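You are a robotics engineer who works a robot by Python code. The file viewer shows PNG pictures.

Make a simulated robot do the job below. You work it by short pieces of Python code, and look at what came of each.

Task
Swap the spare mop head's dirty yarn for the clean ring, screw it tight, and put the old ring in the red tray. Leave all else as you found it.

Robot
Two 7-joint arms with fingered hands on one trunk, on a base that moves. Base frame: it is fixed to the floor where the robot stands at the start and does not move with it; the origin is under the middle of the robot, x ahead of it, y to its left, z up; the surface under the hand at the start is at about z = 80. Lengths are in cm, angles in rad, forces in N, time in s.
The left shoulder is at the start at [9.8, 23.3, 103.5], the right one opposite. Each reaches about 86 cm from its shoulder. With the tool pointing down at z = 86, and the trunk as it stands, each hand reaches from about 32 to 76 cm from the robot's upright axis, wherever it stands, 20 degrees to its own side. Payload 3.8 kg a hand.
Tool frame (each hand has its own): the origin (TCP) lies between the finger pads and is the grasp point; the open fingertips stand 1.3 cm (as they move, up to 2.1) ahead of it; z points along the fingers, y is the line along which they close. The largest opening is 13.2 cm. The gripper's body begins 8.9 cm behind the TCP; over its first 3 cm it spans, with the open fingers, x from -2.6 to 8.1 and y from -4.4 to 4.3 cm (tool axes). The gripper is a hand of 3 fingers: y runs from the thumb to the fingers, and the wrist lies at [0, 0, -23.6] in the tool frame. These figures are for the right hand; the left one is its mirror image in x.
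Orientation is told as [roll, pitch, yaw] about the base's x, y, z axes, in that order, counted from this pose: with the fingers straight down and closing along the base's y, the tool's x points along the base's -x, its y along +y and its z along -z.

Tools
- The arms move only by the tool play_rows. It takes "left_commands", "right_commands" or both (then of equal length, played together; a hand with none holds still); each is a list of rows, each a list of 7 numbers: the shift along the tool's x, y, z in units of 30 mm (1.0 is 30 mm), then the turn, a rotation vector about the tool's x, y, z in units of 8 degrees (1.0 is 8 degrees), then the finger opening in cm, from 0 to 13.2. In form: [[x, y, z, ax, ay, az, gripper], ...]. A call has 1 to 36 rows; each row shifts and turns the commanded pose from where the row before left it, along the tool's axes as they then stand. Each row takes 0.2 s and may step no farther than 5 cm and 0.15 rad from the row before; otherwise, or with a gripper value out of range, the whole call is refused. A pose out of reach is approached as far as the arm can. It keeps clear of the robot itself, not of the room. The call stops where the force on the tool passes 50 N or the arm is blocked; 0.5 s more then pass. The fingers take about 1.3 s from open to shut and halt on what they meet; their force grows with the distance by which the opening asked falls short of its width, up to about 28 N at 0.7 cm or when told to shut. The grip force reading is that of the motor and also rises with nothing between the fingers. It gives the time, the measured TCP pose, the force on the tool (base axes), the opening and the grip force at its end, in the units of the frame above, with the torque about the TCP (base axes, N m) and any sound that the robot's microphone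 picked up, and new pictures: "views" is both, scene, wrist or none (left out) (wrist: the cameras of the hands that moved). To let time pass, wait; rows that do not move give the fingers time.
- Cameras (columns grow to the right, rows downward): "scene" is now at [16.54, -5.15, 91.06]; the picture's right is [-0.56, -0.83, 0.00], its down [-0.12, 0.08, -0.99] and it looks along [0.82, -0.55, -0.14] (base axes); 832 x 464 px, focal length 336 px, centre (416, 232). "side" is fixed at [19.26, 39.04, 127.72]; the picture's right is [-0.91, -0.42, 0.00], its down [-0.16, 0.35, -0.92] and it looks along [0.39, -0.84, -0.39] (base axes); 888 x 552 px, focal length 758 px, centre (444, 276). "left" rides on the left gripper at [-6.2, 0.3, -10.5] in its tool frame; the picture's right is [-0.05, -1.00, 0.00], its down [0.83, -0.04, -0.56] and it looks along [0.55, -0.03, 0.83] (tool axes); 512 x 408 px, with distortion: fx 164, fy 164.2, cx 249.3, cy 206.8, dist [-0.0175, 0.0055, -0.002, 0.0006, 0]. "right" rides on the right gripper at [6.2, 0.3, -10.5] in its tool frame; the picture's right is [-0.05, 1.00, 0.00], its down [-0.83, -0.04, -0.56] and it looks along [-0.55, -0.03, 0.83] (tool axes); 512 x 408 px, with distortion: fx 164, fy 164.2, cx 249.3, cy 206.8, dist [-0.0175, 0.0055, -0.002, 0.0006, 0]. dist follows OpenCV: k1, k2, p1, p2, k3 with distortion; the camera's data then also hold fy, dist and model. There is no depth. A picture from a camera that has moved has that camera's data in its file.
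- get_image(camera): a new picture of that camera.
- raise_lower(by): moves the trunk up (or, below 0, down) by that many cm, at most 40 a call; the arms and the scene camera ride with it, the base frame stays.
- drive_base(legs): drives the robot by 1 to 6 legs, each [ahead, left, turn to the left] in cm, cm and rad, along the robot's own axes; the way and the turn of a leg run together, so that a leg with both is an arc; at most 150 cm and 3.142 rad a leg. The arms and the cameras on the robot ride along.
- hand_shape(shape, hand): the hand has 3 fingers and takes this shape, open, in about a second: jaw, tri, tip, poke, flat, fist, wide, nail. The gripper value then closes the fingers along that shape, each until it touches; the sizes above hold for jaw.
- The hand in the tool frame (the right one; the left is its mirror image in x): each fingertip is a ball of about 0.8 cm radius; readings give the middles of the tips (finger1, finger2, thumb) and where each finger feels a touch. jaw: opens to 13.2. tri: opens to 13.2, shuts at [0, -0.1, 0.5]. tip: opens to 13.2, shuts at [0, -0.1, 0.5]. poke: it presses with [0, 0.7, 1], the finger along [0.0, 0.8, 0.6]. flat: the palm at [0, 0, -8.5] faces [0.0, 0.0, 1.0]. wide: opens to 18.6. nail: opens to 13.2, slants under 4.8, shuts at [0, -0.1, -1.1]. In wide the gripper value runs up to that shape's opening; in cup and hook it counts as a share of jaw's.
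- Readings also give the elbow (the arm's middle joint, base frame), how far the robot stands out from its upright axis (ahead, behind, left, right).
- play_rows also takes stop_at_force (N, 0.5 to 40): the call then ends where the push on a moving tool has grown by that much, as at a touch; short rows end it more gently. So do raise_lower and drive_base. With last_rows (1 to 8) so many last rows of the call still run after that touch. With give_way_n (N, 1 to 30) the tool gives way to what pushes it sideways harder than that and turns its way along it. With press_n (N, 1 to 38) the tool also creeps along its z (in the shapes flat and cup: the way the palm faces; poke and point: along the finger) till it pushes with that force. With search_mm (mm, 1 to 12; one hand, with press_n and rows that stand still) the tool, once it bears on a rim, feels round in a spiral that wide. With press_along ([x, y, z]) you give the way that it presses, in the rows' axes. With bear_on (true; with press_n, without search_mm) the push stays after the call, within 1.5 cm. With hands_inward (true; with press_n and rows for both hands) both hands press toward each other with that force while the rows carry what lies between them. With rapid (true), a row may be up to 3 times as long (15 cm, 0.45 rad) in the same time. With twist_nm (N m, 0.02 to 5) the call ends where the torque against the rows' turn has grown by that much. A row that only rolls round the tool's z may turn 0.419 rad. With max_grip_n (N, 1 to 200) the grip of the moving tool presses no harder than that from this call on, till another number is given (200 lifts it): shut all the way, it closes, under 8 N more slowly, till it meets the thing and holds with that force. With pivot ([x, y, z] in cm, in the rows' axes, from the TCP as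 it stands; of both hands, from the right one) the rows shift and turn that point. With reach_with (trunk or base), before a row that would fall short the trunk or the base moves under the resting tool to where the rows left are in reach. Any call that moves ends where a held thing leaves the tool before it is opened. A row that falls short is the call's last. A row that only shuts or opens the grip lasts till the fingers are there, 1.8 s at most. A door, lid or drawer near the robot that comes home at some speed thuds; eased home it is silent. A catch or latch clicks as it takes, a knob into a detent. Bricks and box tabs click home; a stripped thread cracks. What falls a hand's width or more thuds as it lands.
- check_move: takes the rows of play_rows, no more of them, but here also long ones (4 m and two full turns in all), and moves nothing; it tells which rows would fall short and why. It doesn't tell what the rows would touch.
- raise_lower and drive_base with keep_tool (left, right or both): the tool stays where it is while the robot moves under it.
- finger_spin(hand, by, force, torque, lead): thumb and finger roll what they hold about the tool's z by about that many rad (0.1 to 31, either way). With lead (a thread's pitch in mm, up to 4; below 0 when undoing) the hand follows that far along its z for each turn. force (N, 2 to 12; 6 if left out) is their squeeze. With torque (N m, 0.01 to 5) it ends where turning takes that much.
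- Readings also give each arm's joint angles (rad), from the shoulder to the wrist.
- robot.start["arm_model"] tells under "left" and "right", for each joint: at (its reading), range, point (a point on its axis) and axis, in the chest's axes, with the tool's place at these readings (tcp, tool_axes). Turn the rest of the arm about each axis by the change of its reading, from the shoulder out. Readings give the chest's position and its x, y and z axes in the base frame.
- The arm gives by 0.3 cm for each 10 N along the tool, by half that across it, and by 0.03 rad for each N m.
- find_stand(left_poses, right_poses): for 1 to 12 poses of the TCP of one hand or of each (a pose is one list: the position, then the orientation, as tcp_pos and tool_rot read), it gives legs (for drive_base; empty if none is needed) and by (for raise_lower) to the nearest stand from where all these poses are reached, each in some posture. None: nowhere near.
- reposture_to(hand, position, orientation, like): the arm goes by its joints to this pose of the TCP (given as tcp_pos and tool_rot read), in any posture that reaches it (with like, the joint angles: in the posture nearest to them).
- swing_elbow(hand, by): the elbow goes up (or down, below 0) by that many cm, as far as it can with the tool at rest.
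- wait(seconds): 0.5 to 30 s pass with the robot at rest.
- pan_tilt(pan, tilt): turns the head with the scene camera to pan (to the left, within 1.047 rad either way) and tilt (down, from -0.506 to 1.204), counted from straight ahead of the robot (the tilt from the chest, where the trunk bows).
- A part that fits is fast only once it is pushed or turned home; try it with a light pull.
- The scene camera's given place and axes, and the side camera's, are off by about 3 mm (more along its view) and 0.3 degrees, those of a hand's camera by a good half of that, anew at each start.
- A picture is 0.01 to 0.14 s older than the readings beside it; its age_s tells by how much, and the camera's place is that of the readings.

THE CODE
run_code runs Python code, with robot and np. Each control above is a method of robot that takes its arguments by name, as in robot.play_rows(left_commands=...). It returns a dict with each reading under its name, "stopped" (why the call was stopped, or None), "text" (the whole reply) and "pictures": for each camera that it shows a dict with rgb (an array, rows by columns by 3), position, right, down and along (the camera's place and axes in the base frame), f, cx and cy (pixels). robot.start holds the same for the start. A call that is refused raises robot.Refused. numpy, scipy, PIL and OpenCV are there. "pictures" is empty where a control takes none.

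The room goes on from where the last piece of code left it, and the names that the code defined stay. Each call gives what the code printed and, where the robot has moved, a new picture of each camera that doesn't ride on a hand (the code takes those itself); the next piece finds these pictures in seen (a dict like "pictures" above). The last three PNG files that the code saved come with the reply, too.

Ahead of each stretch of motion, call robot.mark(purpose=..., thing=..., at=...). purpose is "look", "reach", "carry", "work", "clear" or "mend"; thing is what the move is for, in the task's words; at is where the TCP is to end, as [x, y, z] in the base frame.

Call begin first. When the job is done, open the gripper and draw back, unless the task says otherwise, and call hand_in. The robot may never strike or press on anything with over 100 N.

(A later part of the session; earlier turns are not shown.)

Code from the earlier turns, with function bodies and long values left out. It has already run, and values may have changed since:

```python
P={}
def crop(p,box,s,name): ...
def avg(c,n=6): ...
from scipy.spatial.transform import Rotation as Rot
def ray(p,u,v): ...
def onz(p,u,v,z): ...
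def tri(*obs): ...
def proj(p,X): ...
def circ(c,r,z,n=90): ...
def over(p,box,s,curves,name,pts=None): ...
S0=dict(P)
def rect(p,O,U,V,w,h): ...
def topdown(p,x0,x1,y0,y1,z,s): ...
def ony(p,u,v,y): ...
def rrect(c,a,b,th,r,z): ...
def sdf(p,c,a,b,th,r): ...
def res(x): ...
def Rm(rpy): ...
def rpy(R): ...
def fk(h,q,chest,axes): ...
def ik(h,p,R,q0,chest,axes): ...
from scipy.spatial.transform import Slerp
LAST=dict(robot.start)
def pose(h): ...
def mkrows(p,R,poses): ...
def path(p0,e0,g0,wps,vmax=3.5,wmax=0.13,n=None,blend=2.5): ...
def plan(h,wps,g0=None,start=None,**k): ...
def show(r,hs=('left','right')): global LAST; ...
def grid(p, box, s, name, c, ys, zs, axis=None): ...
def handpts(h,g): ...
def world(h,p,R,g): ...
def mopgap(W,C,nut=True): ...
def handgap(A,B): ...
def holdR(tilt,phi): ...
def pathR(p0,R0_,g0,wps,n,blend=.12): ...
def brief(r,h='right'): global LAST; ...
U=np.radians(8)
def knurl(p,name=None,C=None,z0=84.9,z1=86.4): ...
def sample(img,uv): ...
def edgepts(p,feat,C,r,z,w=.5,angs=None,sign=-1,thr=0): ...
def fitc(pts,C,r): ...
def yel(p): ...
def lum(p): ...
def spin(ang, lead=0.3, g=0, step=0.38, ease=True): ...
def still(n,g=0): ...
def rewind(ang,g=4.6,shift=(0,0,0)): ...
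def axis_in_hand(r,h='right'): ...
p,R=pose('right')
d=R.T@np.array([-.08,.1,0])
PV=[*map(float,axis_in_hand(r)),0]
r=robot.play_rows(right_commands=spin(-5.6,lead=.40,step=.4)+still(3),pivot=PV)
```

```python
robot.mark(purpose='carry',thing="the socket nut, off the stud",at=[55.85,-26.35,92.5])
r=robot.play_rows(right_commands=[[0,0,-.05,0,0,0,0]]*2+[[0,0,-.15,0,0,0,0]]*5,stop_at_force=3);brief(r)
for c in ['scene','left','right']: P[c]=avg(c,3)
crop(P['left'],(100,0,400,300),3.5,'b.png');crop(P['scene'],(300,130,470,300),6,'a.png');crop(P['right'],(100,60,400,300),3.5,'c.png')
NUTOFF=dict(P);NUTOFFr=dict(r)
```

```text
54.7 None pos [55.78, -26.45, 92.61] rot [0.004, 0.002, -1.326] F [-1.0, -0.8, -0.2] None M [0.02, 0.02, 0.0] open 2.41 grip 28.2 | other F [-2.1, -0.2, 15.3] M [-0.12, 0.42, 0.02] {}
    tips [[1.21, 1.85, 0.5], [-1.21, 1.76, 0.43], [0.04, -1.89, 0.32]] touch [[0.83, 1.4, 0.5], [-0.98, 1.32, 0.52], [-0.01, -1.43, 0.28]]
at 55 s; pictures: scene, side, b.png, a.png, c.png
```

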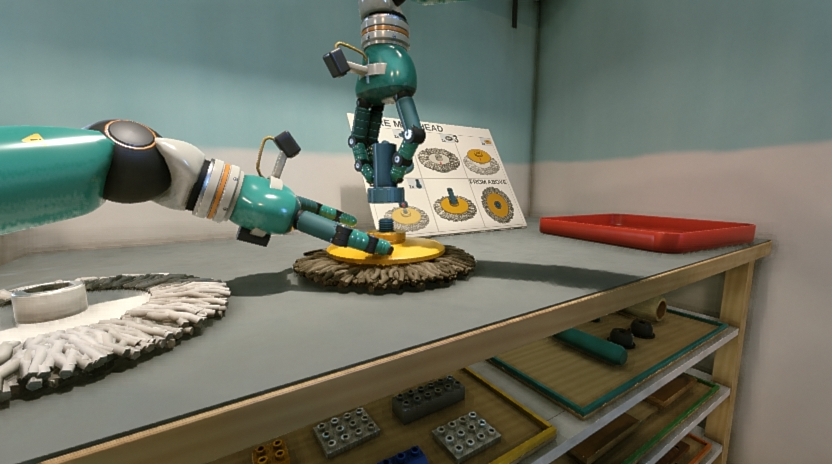

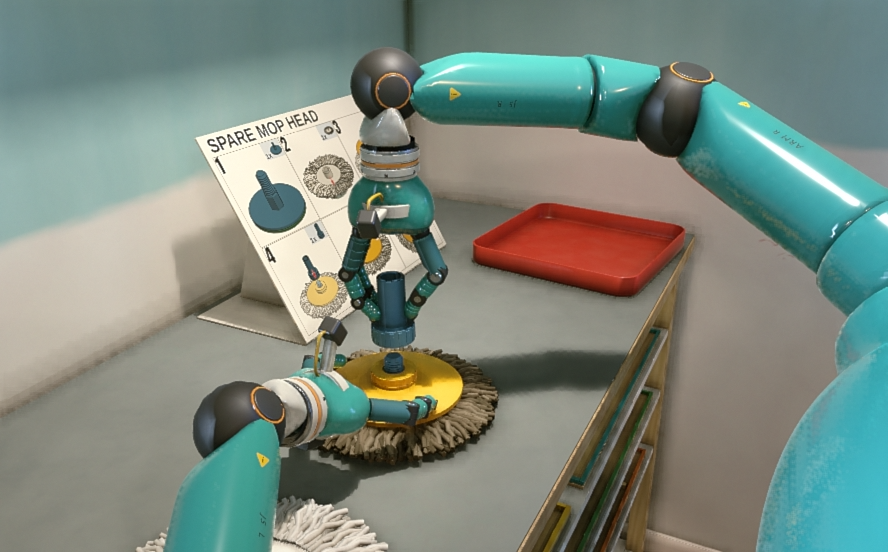

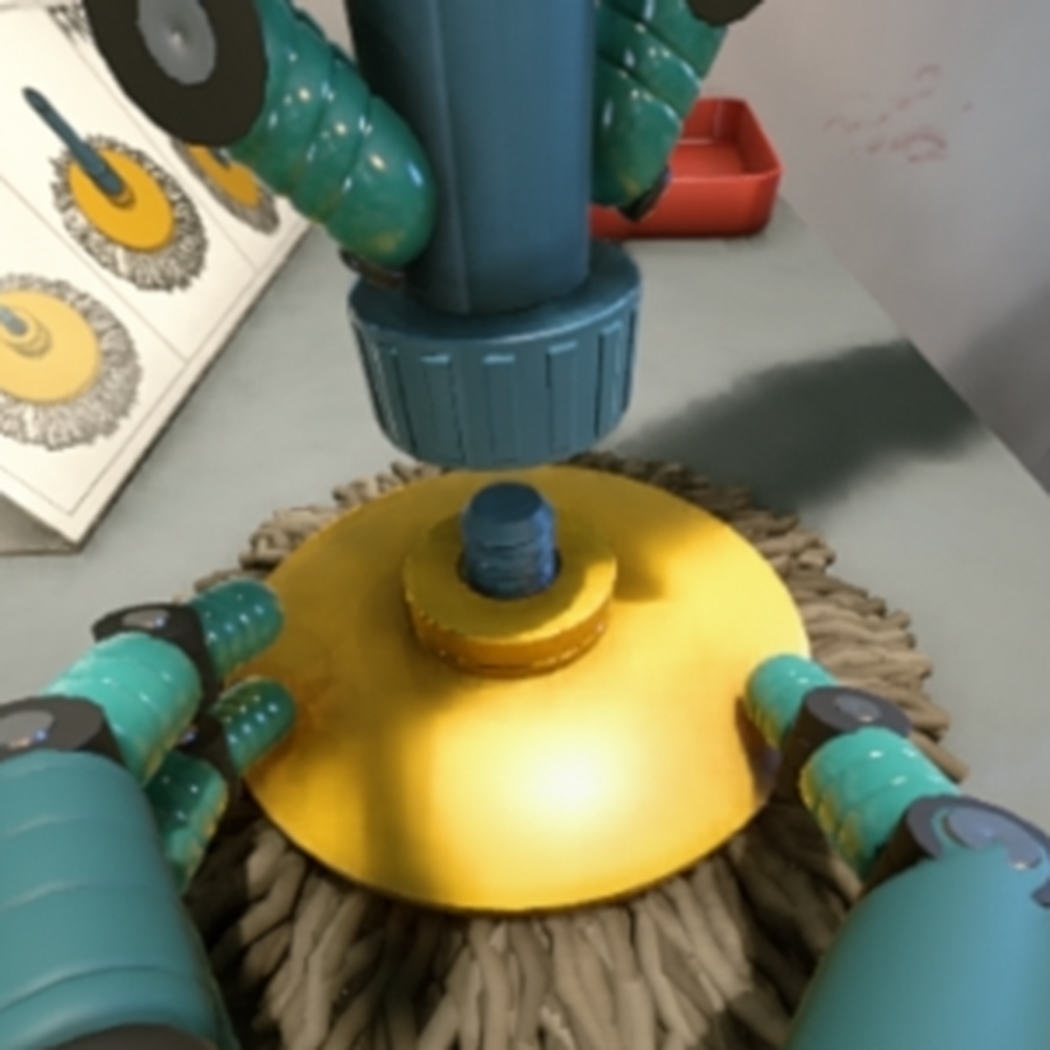

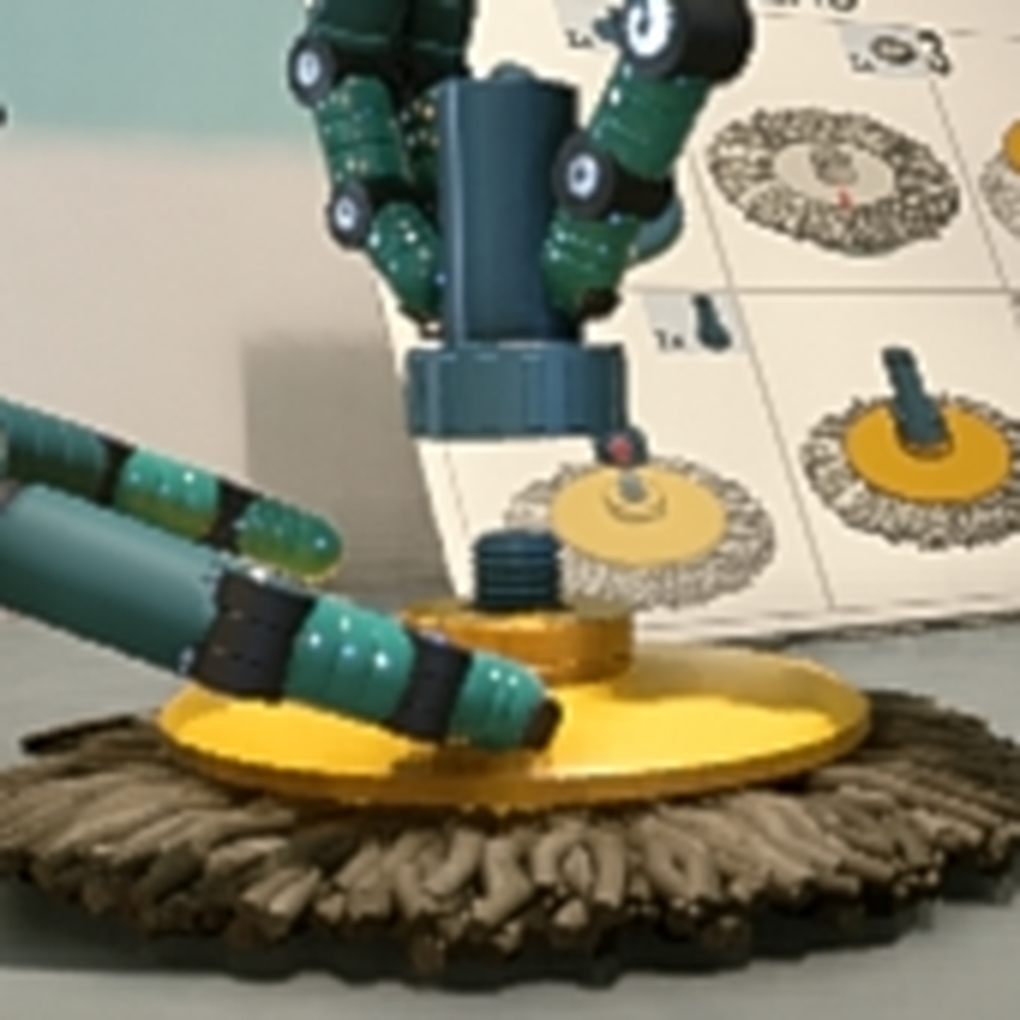

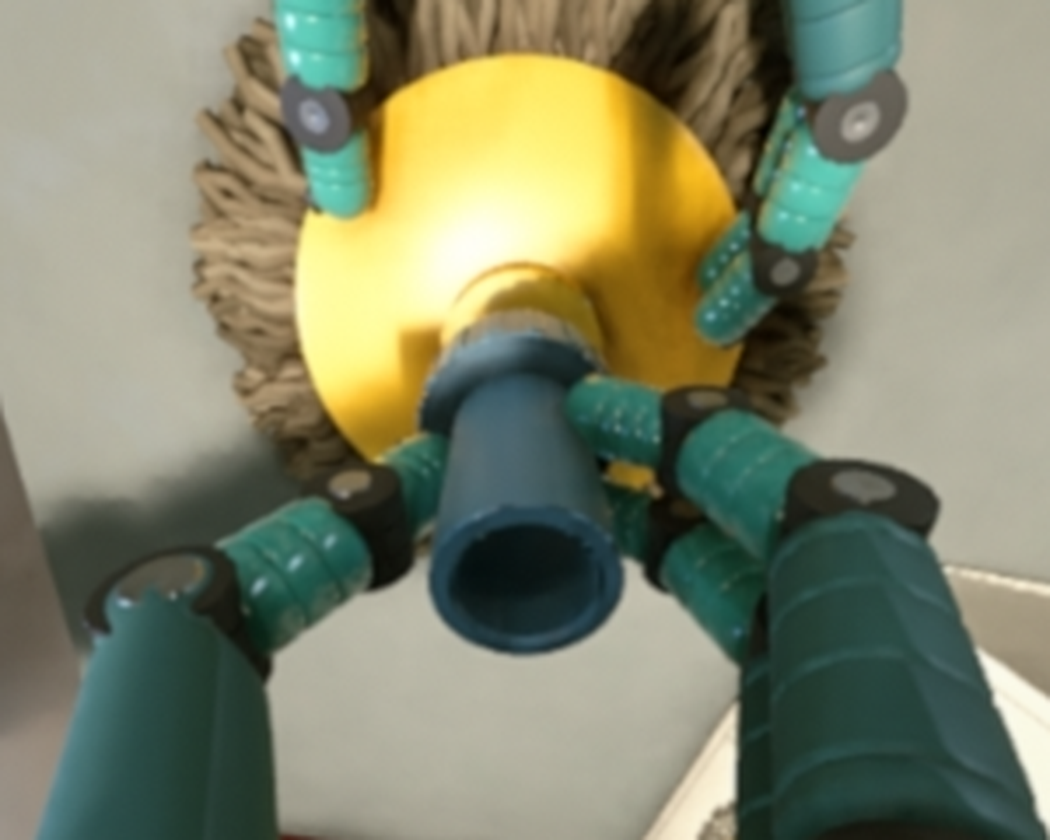

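```python
def zat(p,u,v,C,r=0):
    # height where the ray passes the vertical line r nearer than C
    o,d=ray(p,u,v);D=np.linalg.norm(np.array(C)-o[:2])-r;return o[2]+d[2]*D/np.linalg.norm(d[:2])
M=np.array([55.8,-26.35]);s=P['scene']
print('nut bottom',zat(s,300+515/6,130+437/6,M,2.45),'nut top',zat(s,300+515/6,130+349/6,M,2.45),'tube top',zat(s,300+510/6,130+80/6,M,1.55),'stud top',zat(s,300+516/6,130+533/6,M),'collar top',zat(s,300+530/6,130+622/6,M,2.55),'collar foot',zat(s,300+590/6,130+678/6,M,2.0))
def ringgap(W,C):
    r=np.linalg.norm(W[:,:2]-C,axis=1);z=W[:,2];g=[]
    for rad,top in [(12.3,81.7),(1.95,83.1),(200,80)]:
        dr=r-rad;dz=z-top;g.append(np.hypot(np.maximum(dr,0),np.maximum(dz,0))+np.minimum(np.maximum(dr,dz),0)-W[:,3])
    return np.min(g)
# clean ring from the first left picture
l0=S0['left'];H=np.array([52.6,4.5])
hx=np.array([onz(l0,170+u/9,85+v/9,83.07)[:2] for u,v in [(398,461),(490,466),(541,556),(493,646),(398,640),(345,550)]])
print(hx,hx.mean(0),np.linalg.norm(hx-hx.mean(0),axis=1),np.degrees(np.arctan2(*(hx-hx.mean(0)).T[::-1]))%60)
H=hx.mean(0)
NP=np.array([43.5,-47.5])
p0,Rl=pose('left');RL=Rm([0,0,-np.pi/2])
mid=Slerp([0,1],Rot.from_matrix([Rl,RL]))
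PS=pathR(p0,Rl,10,[(p0+[0,1.5,3],mid(.08).as_matrix(),10,.2),(np.r_[H,90.5],RL,6.5,1)],15)
print([(round(mopgap(world('left',*q),M,False),1),round(ringgap(world('left',*q),H),1)) for q in PS])
ll=mkrows(p0,Rl,PS)
rr=plan('right',[([50,-37,92.4],[0,0,-1.6],0),([*NP,89],[0,0,-1.9],0),([*NP,85.2],[0,0,-1.9],0)],g0=0,n=15)
print(np.linalg.norm(np.array(ll)[:,3:6],axis=1).max()*U,np.linalg.norm(np.array(ll)[:,:3],axis=1).max()*3)
print(robot.check_move(left_commands=ll,right_commands=rr)['text'])
```

```text
nut bottom 88.55614449581113 nut top 90.37444503038921 tube top 95.90380900642062 stud top 86.29830939328862 collar top 84.671319942042 collar foot 83.36253458854941
[[53.711  5.181]
 [53.712  3.895]
 [52.527  3.194]
 [51.187  3.925]
 [51.202  5.34 ]
 [52.464  6.023]] [52.467  4.593] [1.376 1.427 1.401 1.445 1.469 1.43 ] [25.299 30.729 32.449 27.558 29.44  30.11 ]
[(np.float64(1.0), np.float64(3.5)), (np.float64(1.9), np.float64(4.3)), (np.float64(2.8), np.float64(5.2)), (np.float64(3.5), np.float64(5.9)), (np.float64(4.5), np.float64(6.3)), (np.float64(4.8), np.float64(6.6)), (np.float64(5.7), np.float64(6.9)), (np.float64(7.3), np.float64(6.3)), (np.float64(8.7), np.float64(5.8)), (np.float64(10.3), np.float64(6.1)), (np.float64(12.2), np.float64(6.4)), (np.float64(14.3), np.float64(6.8)), (np.float64(16.5), np.float64(6.3)), (np.float64(18.1), np.float64(6.3)), (np.float64(18.8), np.float64(6.4))]
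0.10545172954291786 2.470247792545198
every row is in reach
left fingertips at the last pose, as now bent (base frame): [[58.2, 3.4, 89.3], [58.3, 5.8, 89.4], [46.6, 4.6, 89.3]]
right fingertips at the last pose, as now bent (base frame): [[45.6, -46.9, 84.6], [44.8, -49.2, 84.6], [41.7, -46.8, 84.8]]
at 55 s; pictures: scene, side
```

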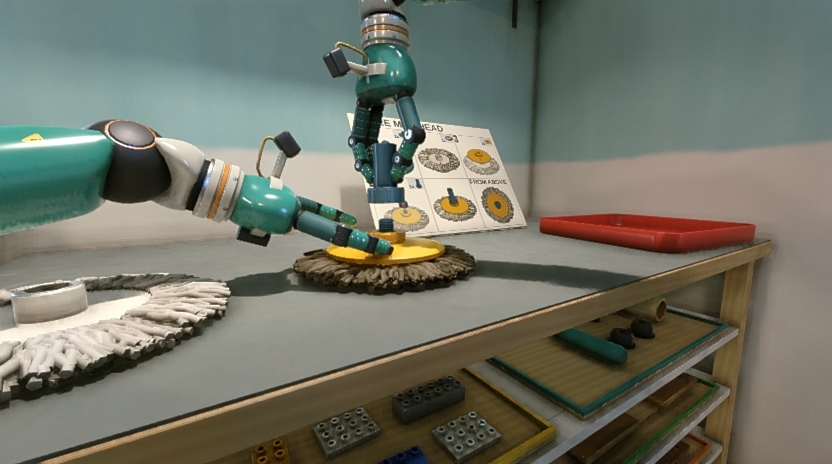

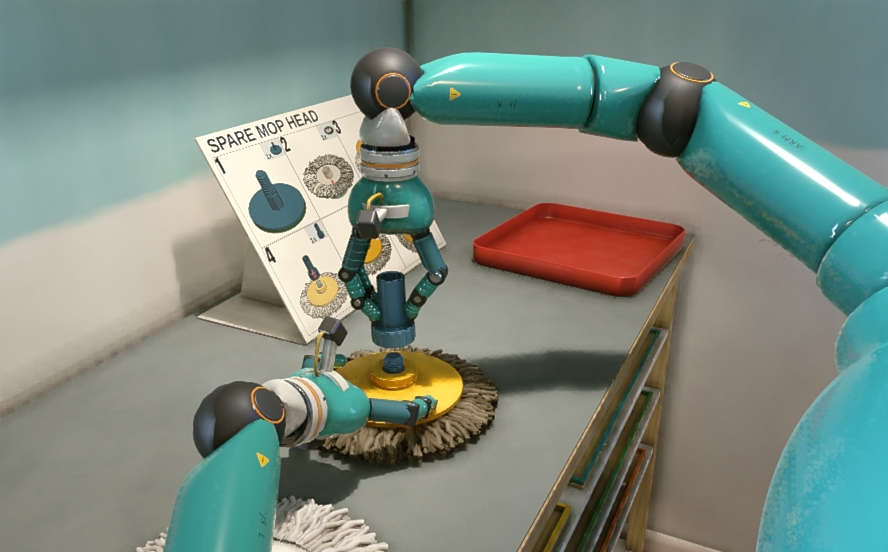

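```python
robot.mark(purpose='carry',thing="the socket nut, to stand it on the table",at=[*NP,84.05])
r=robot.play_rows(left_commands=ll,right_commands=rr);show(r)
r=robot.play_rows(right_commands=[[0,0,.1,0,0,0,0]]*6,stop_at_force=2.5);brief(r)
for c in ['scene','left','right']: P[c]=avg(c,3)
crop(P['left'],(100,30,400,300),3.5,'b.png');crop(P['right'],(0,0,512,408),2,'c.png')
```

```text
t 58.8 stopped: None
   left_tcp_pos: [52.58, 4.69, 89.75]
   left_tool_rot: [0.017, 0.018, -1.575]
   left_force: [-0.1, 0.0, 0.1]
   left_moment: [0.02, -0.02, 0.0]
   left_opening: 6.44
   left_grasp_force: 0.0
   left_fingertips: [[-1.2, 3.95, 0.54], [1.27, 4.03, 0.48], [0.0, -4.15, 0.42]]
   left_joint angles: [2.135, 0.81, -1.145, 1.59, -1.463, 1.782, -1.873]
   right_tcp_pos: [43.46, -47.47, 85.2]
   right_tool_rot: [-0.001, 0.001, -1.897]
   right_force: [0.3, 0.0, 0.3]
   right_moment: [-0.02, 0.02, -0.03]
   right_opening: 2.42
   right_grasp_force: 28.1
   right_fingertips: [[1.21, 1.85, 0.5], [-1.21, 1.76, 0.43], [0.04, -1.89, 0.32]]
   right_touch: [[0.91, 1.43, 0.54], [-0.89, 1.34, 0.48], [-0.1, -1.36, 0.33]]
   right_joint angles: [-0.815, 1.89, 1.344, 1.733, -1.321, 1.492, -2.489]
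   left joints allow a turn about the tool's z of: [1.047, -4.887]
   right joints allow a turn about the tool's z of: [5.411, -0.524]
   robot x, y, heading: [0.24, 0.34, -0.001]
   chest position: [5.23, 0.1, 102.14]
60.5 stopped in row 6 (right hand): the force on the tool changed by as much as was asked; the commanded pose now lies on the row's line, as far along as the tool got pos [43.42, -47.45, 83.9] rot [-0.001, 0.001, -1.897] F [-0.3, 0.3, 0.6] None M [0.0, 0.0, 0.01] open 2.42 grip 28.2 | other F [0.0, -0.4, -0.2] M [0.0, 0.0, 0.01] {}
    tips [[1.21, 1.85, 0.5], [-1.21, 1.76, 0.43], [0.04, -1.89, 0.32]] touch [[0.91, 1.44, 0.56], [-0.87, 1.28, 0.52], [0.07, -1.46, 0.19]]
at 61 s; pictures: scene, side, b.png, c.png
```

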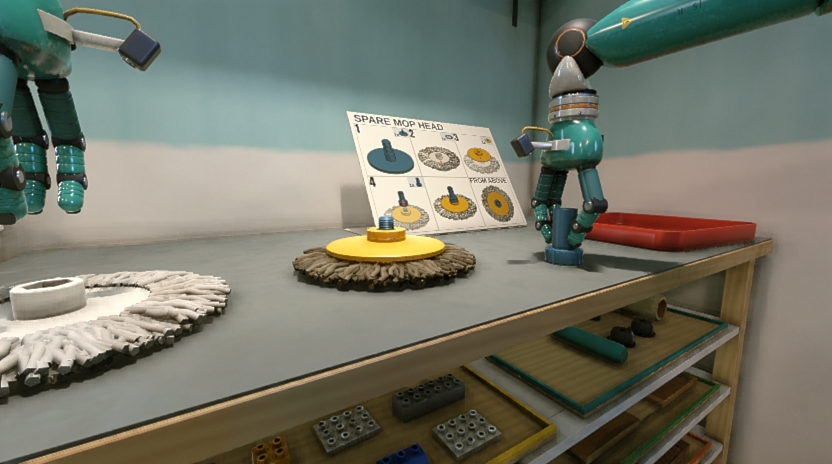

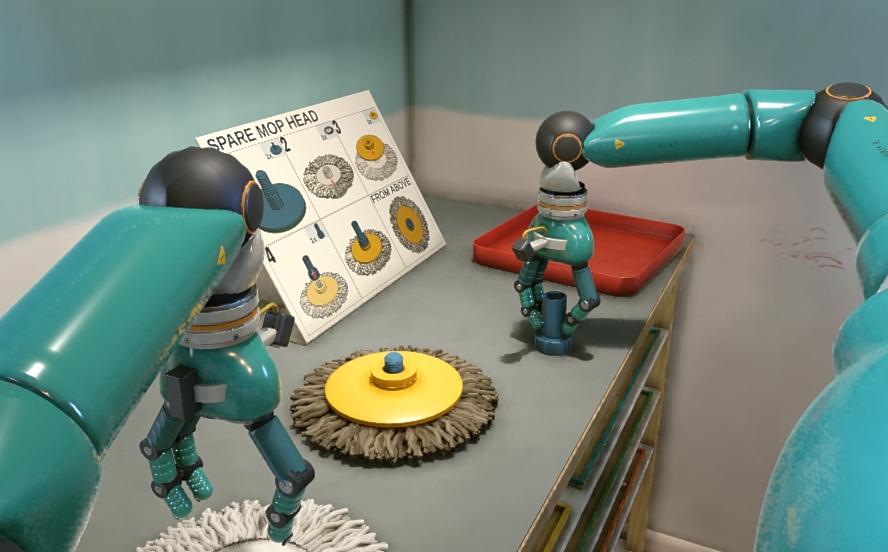

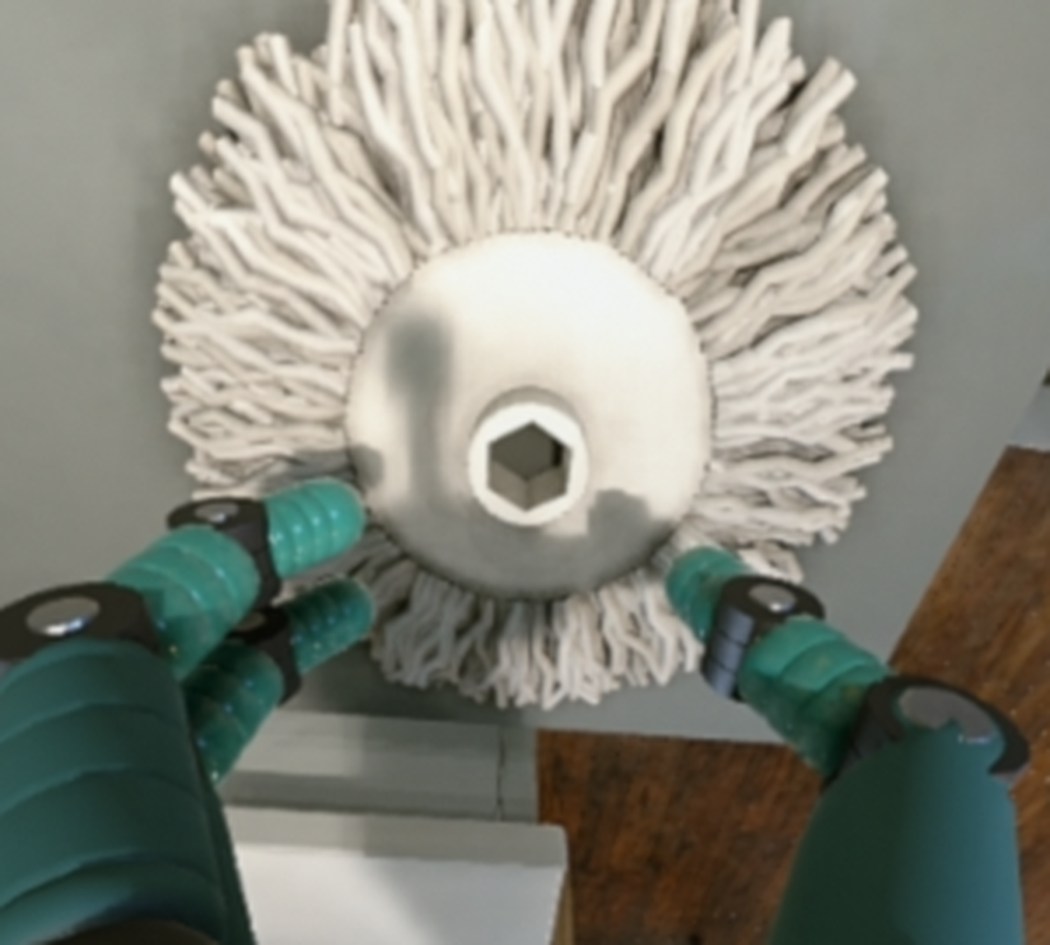

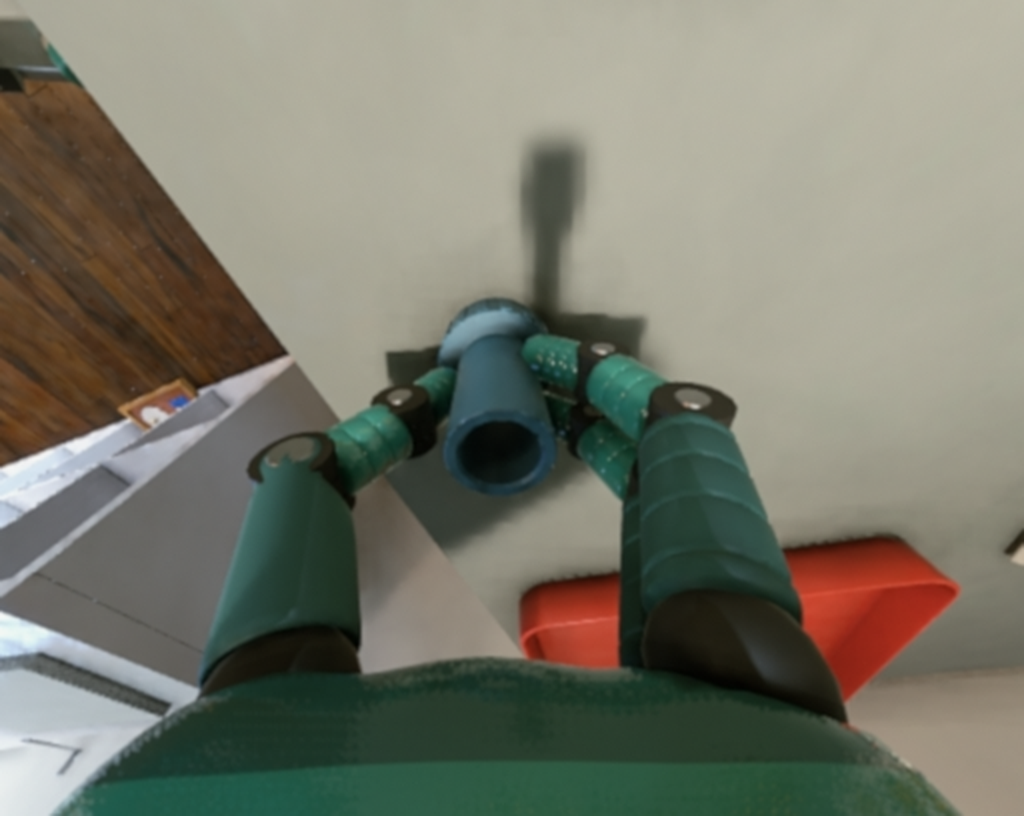

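```python
M=np.array([55.78,-26.35]);NUTG=dict(LAST)
YR=-1.9
robot.mark(purpose='clear',thing="the socket nut",at=[43.42,-47.45,90])
r=robot.play_rows(right_commands=still(1,5.2));brief(r)
robot.mark(purpose='reach',thing="the yellow disc",at=[*M,84.7])
rr=plan('right',[([43.42,-47.45,91],[0,0,YR],6.4),([*M,90.5],[0,0,YR],6.4),([*M,85.3],[0,0,YR],6.4)],g0=5.4,blend=2.0,vmax=3.2)
r=robot.play_rows(right_commands=rr);brief(r)
for c in ['scene','right']: P[c]=avg(c,3)
p=P['right'];print(fitc(edgepts(p,yel(p),M,8.1,82.5,w=.7,thr=15),M,8))
over(P['right'],(100,60,400,300),3.5,[circ(M,2.55,84.67),circ(M,1,86.3)],'c.png');crop(P['scene'],(300,130,470,300),6,'a.png')
```

```text
62.0 None pos [43.43, -47.46, 83.87] rot [-0.001, -0.001, -1.897] F [-0.8, -0.2, -0.1] [-0.09, 0.07, 0.53] M [-0.01, 0.02, -0.02] open 5.15 grip 0.1 | other F [1.2, 0.4, -0.3] M [0.01, 0.01, 0.03] {}
    tips [[1.19, 3.28, 0.49], [-1.18, 3.42, 0.49], [0.0, -3.54, 0.44]] touch None
65.1 None pos [55.91, -26.33, 85.34] rot [-0.001, -0.001, -1.897] F [0.1, -0.8, 0.9] None M [0.03, 0.01, 0.01] open 6.35 grip 0.1 | other F [-0.8, 0.2, -0.7] M [0.02, -0.02, -0.02] {}
    tips [[1.26, 3.97, 0.48], [-1.21, 4.03, 0.45], [0.07, -4.12, 0.42]] touch None
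(array([ 55.565, -26.582,   8.336]), 51, np.float64(0.024317000541206113))
at 65 s; pictures: scene, side, c.png, a.png
```

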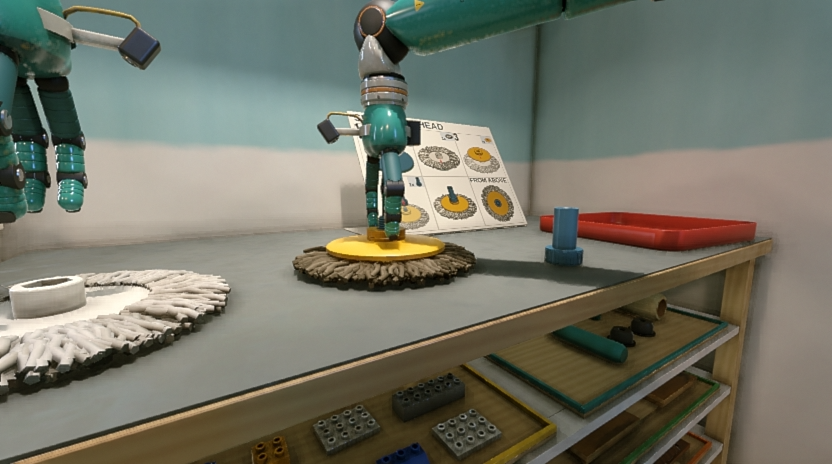

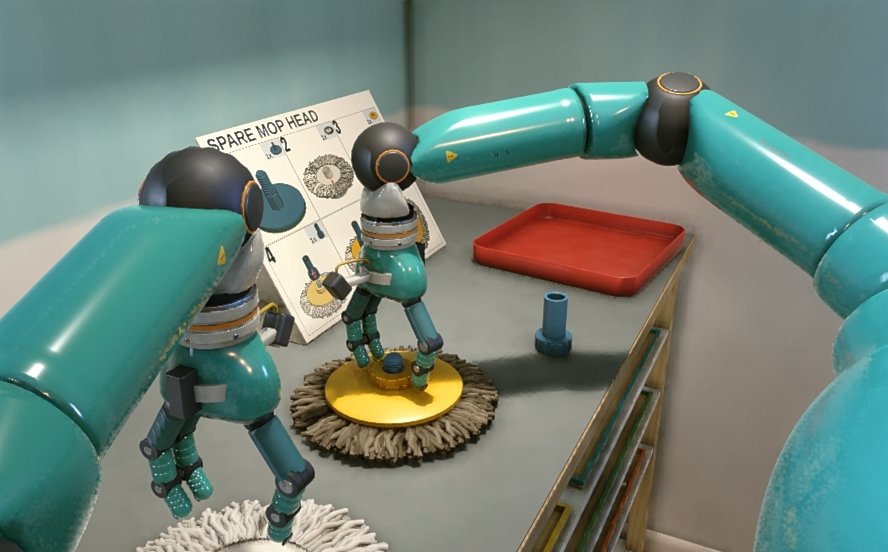

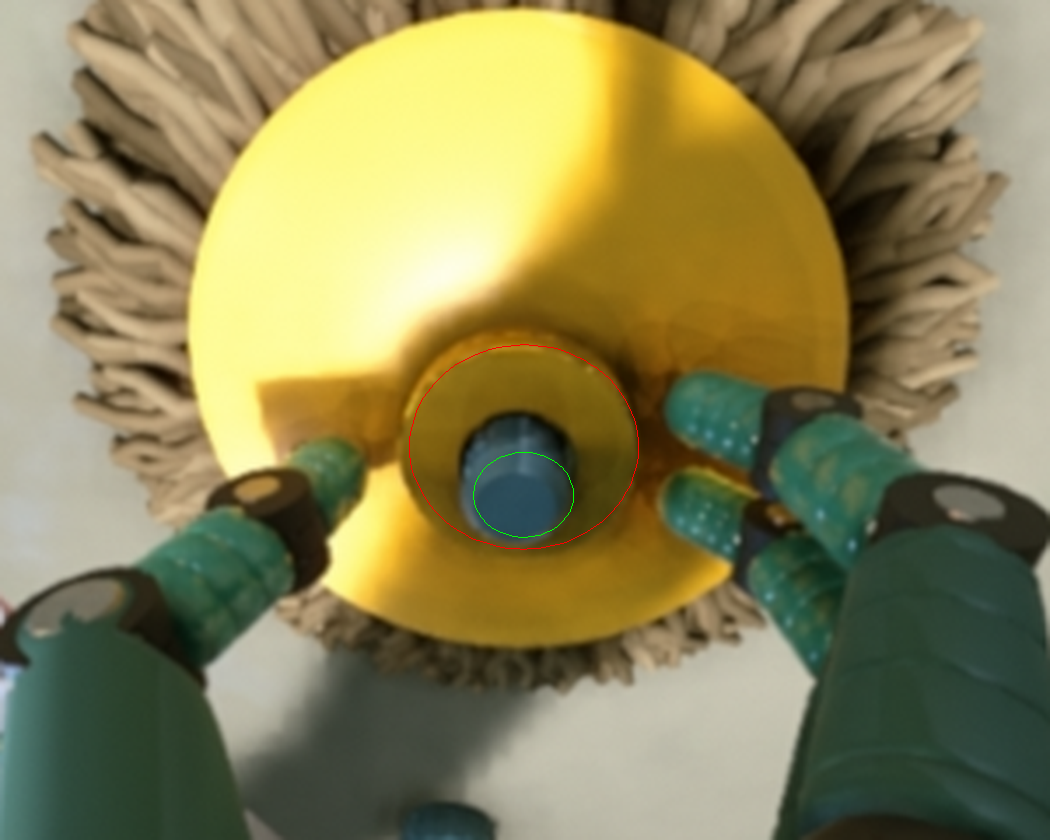

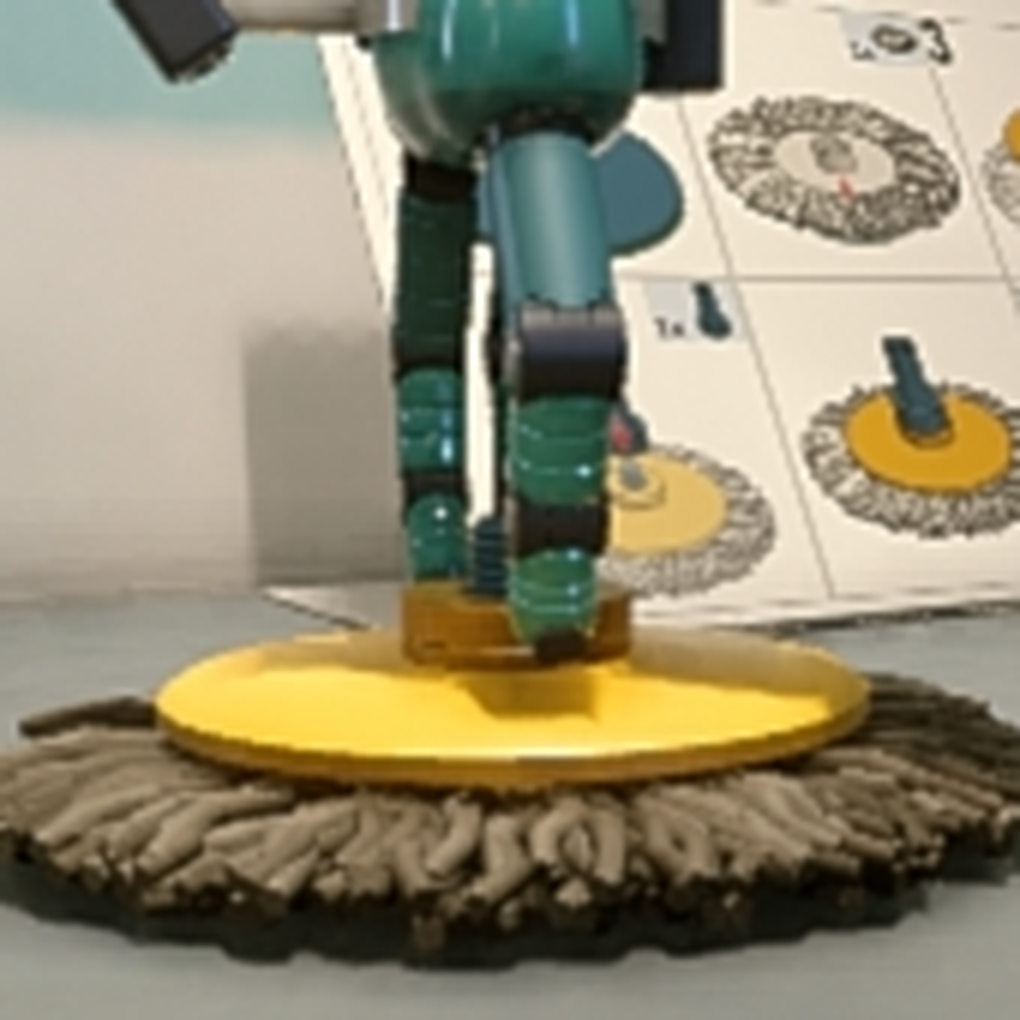

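```python
r=robot.play_rows(right_commands=[[-.04,-.03,.1,0,0,0,6.4],[0,0,.06,0,0,0,6.4],[0,0,.055,0,0,0,6.4]],stop_at_force=3);brief(r)
r=robot.play_rows(right_commands=still(2),max_grip_n=16);brief(r);print(axis_in_hand(r))
DISCG=dict(r)
robot.mark(purpose='carry',thing="the yellow disc, off the stud",at=[*M,90.5])
r=robot.play_rows(right_commands=[[0,0,-.1,0,0,0,0],[0,0,-.2,0,0,0,0]]+[[0,0,-.3,0,0,0,0]]*5,stop_at_force=6);brief(r)
for c in ['scene','right']: P[c]=avg(c,3)
crop(P['right'],(100,60,400,300),3.5,'c.png');crop(P['scene'],(280,130,490,300),6,'a.png')
```

```text
66.1 None pos [55.81, -26.45, 84.89] rot [0.001, 0.001, -1.897] F [0.4, -0.7, 1.7] None M [-0.03, -0.08, 0.04] open 6.36 grip 0.0 | other F [-1.0, 0.5, -0.5] M [0.01, 0.01, -0.01] {}
    tips [[1.26, 3.97, 0.48], [-1.21, 4.03, 0.45], [0.07, -4.12, 0.42]] touch [[0.84, 4.1, 1.39], [-0.69, 4.1, 1.38], None]
67.6 None pos [55.81, -26.46, 84.86] rot [0.004, 0.001, -1.897] F [1.4, -0.5, 2.5] [0.96, -0.42, 2.76] M [-0.08, -0.07, -0.01] open 4.7 grip 15.4 | other F [-0.1, 0.4, -0.7] M [-0.03, -0.01, -0.02] {}
    tips [[1.18, 3.09, 0.48], [-1.24, 2.96, 0.52], [-0.01, -3.37, 0.41]] touch [[0.93, 2.36, 0.5], [-0.7, 2.94, 1.25], [-0.02, -2.58, 0.41]]
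[ 0.136 -0.057]
70.2 None pos [55.75, -26.39, 90.15] rot [-0.001, -0.001, -1.897] F [-1.2, -0.2, -0.2] None M [0.01, -0.02, 0.0] open 4.53 grip 16.2 | other F [0.2, -0.8, 0.1] M [0.02, -0.03, 0.0] {}
    tips [[1.12, 2.87, 0.47], [-1.27, 2.92, 0.5], [-0.03, -3.16, 0.41]] touch [[0.98, 2.39, 0.48], [-1.04, 2.42, 0.51], [0.07, -2.46, 0.38]]
at 70 s; pictures: scene, side, c.png, a.png
```

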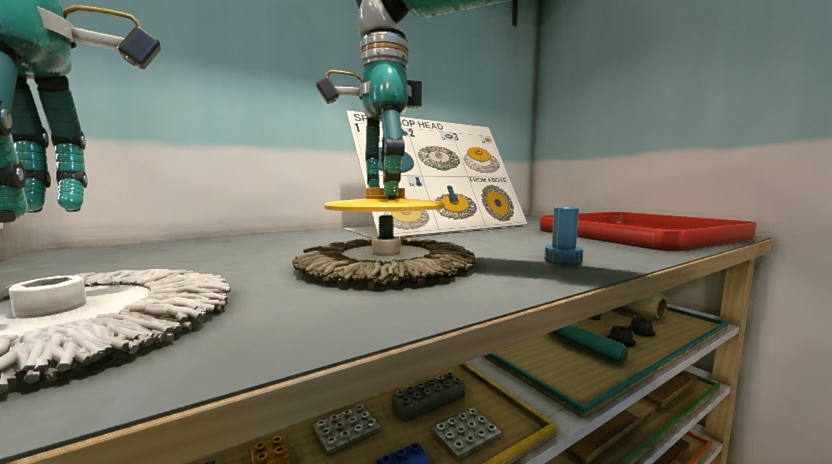

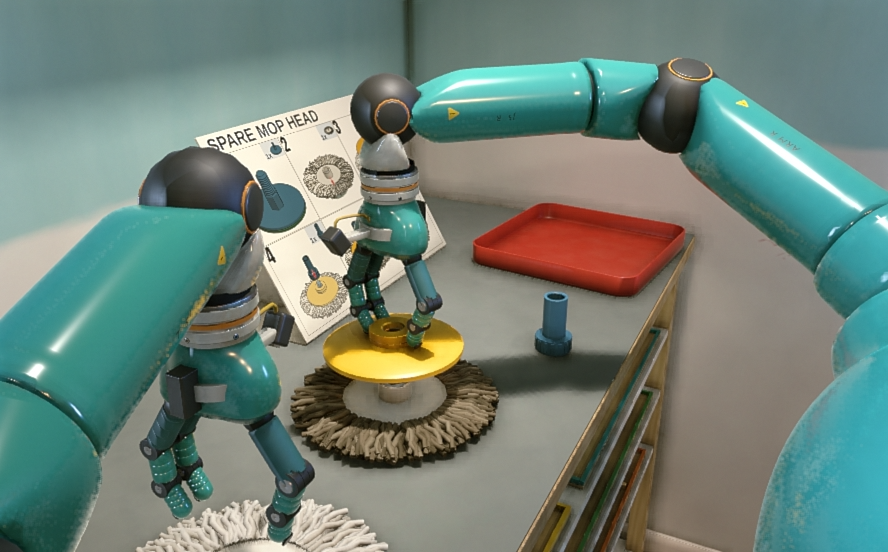

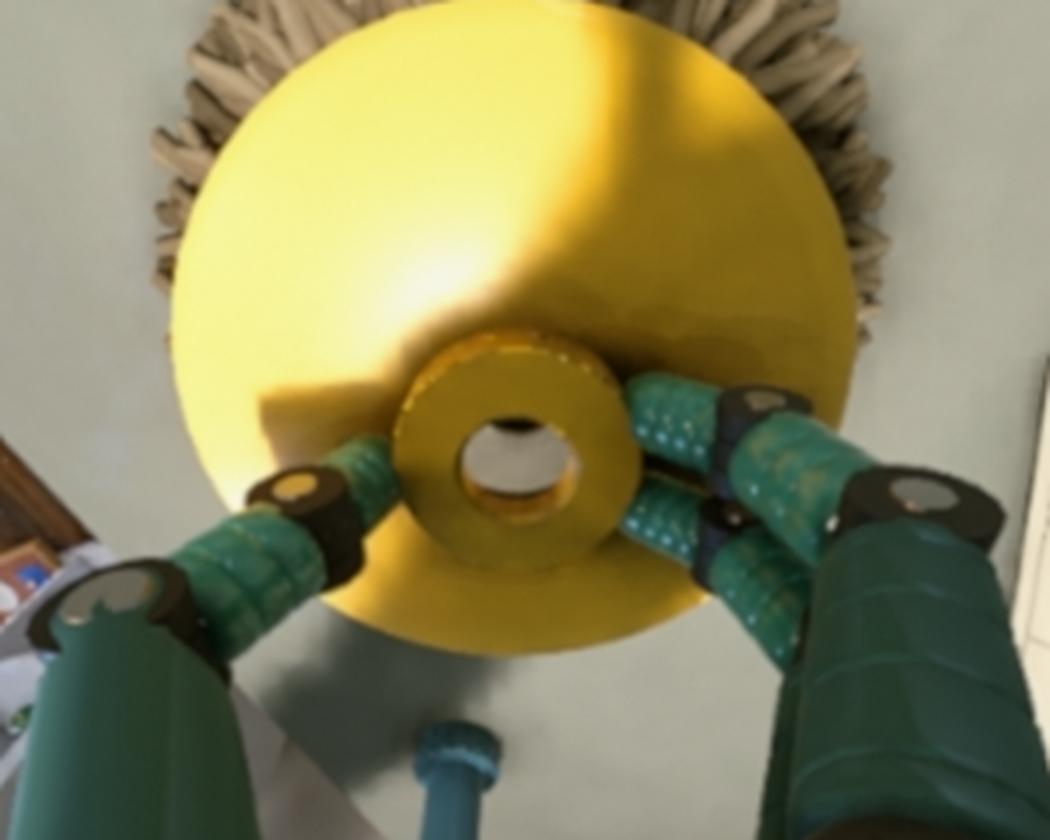

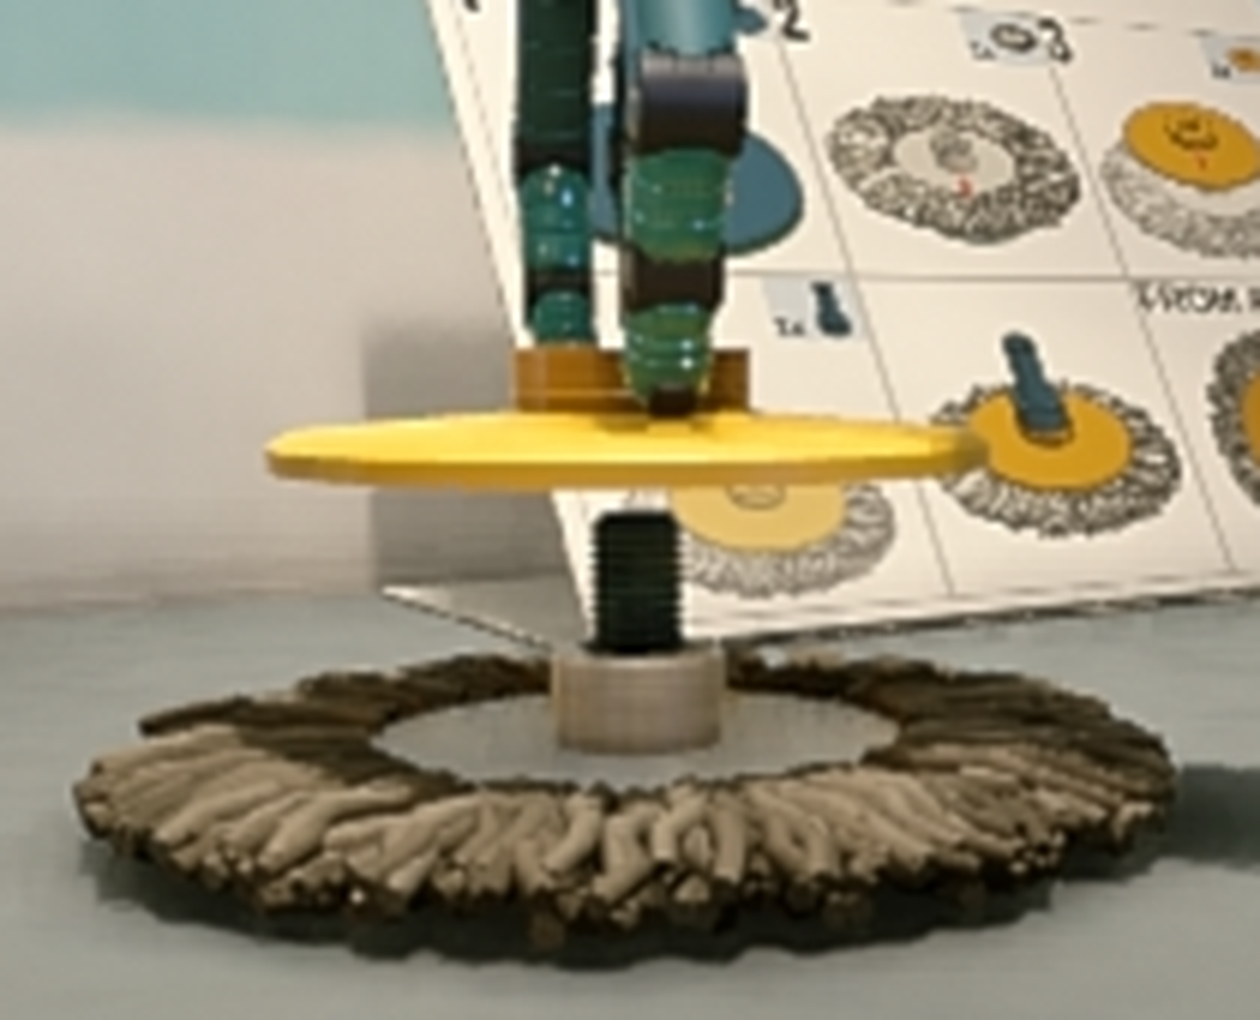

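```python
DP=np.array([58.5,-53.5])
robot.mark(purpose='carry',thing="the yellow disc, to lay it on the table",at=[*DP,82.9])
rr=plan('right',[([56.1,-29,91.2],[0,0,YR],0),([57.8,-45,90],[0,0,YR],0),([*DP,87],[0,0,YR],0),([*DP,83.9],[0,0,YR],0)],g0=0,vmax=3)
r=robot.play_rows(right_commands=rr);brief(r)
r=robot.play_rows(right_commands=[[0,0,.1,0,0,0,0]]*6,stop_at_force=2.5);brief(r)
for c in ['scene','right','side']: P[c]=avg(c,3)
crop(P['side'],(280,230,620,480),3.6,'c.png');crop(P['scene'],(280,130,620,300),4,'a.png')
```

```text
73.2 None pos [58.39, -53.5, 83.78] rot [-0.002, -0.001, -1.907] F [-0.2, -0.8, -1.3] None M [-0.03, 0.02, 0.02] open 4.53 grip 15.6 | other F [-0.7, 0.7, -0.4] M [-0.01, 0.02, 0.04] {}
    tips [[1.12, 2.87, 0.47], [-1.27, 2.92, 0.5], [-0.03, -3.16, 0.41]] touch [[1.07, 2.42, 0.52], [-1.01, 2.4, 0.55], [-0.01, -2.51, 0.41]]
74.9 stopped in row 6 (right hand): the force on the tool changed by as much as was asked; the commanded pose now lies on the row's line, as far along as the tool got pos [58.32, -53.58, 82.6] rot [0.0, 0.001, -1.906] F [-0.8, 0.6, 0.4] None M [-0.03, -0.1, 0.01] open 4.53 grip 15.9 | other F [0.5, -0.3, -0.1] M [-0.02, -0.01, 0.02] {}
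    tips [[1.12, 2.87, 0.47], [-1.27, 2.92, 0.5], [-0.03, -3.16, 0.41]] touch [[0.95, 2.41, 0.46], [-0.89, 2.52, 0.6], [0.07, -2.44, 0.38]]
at 75 s; pictures: scene, side, c.png, a.png
```

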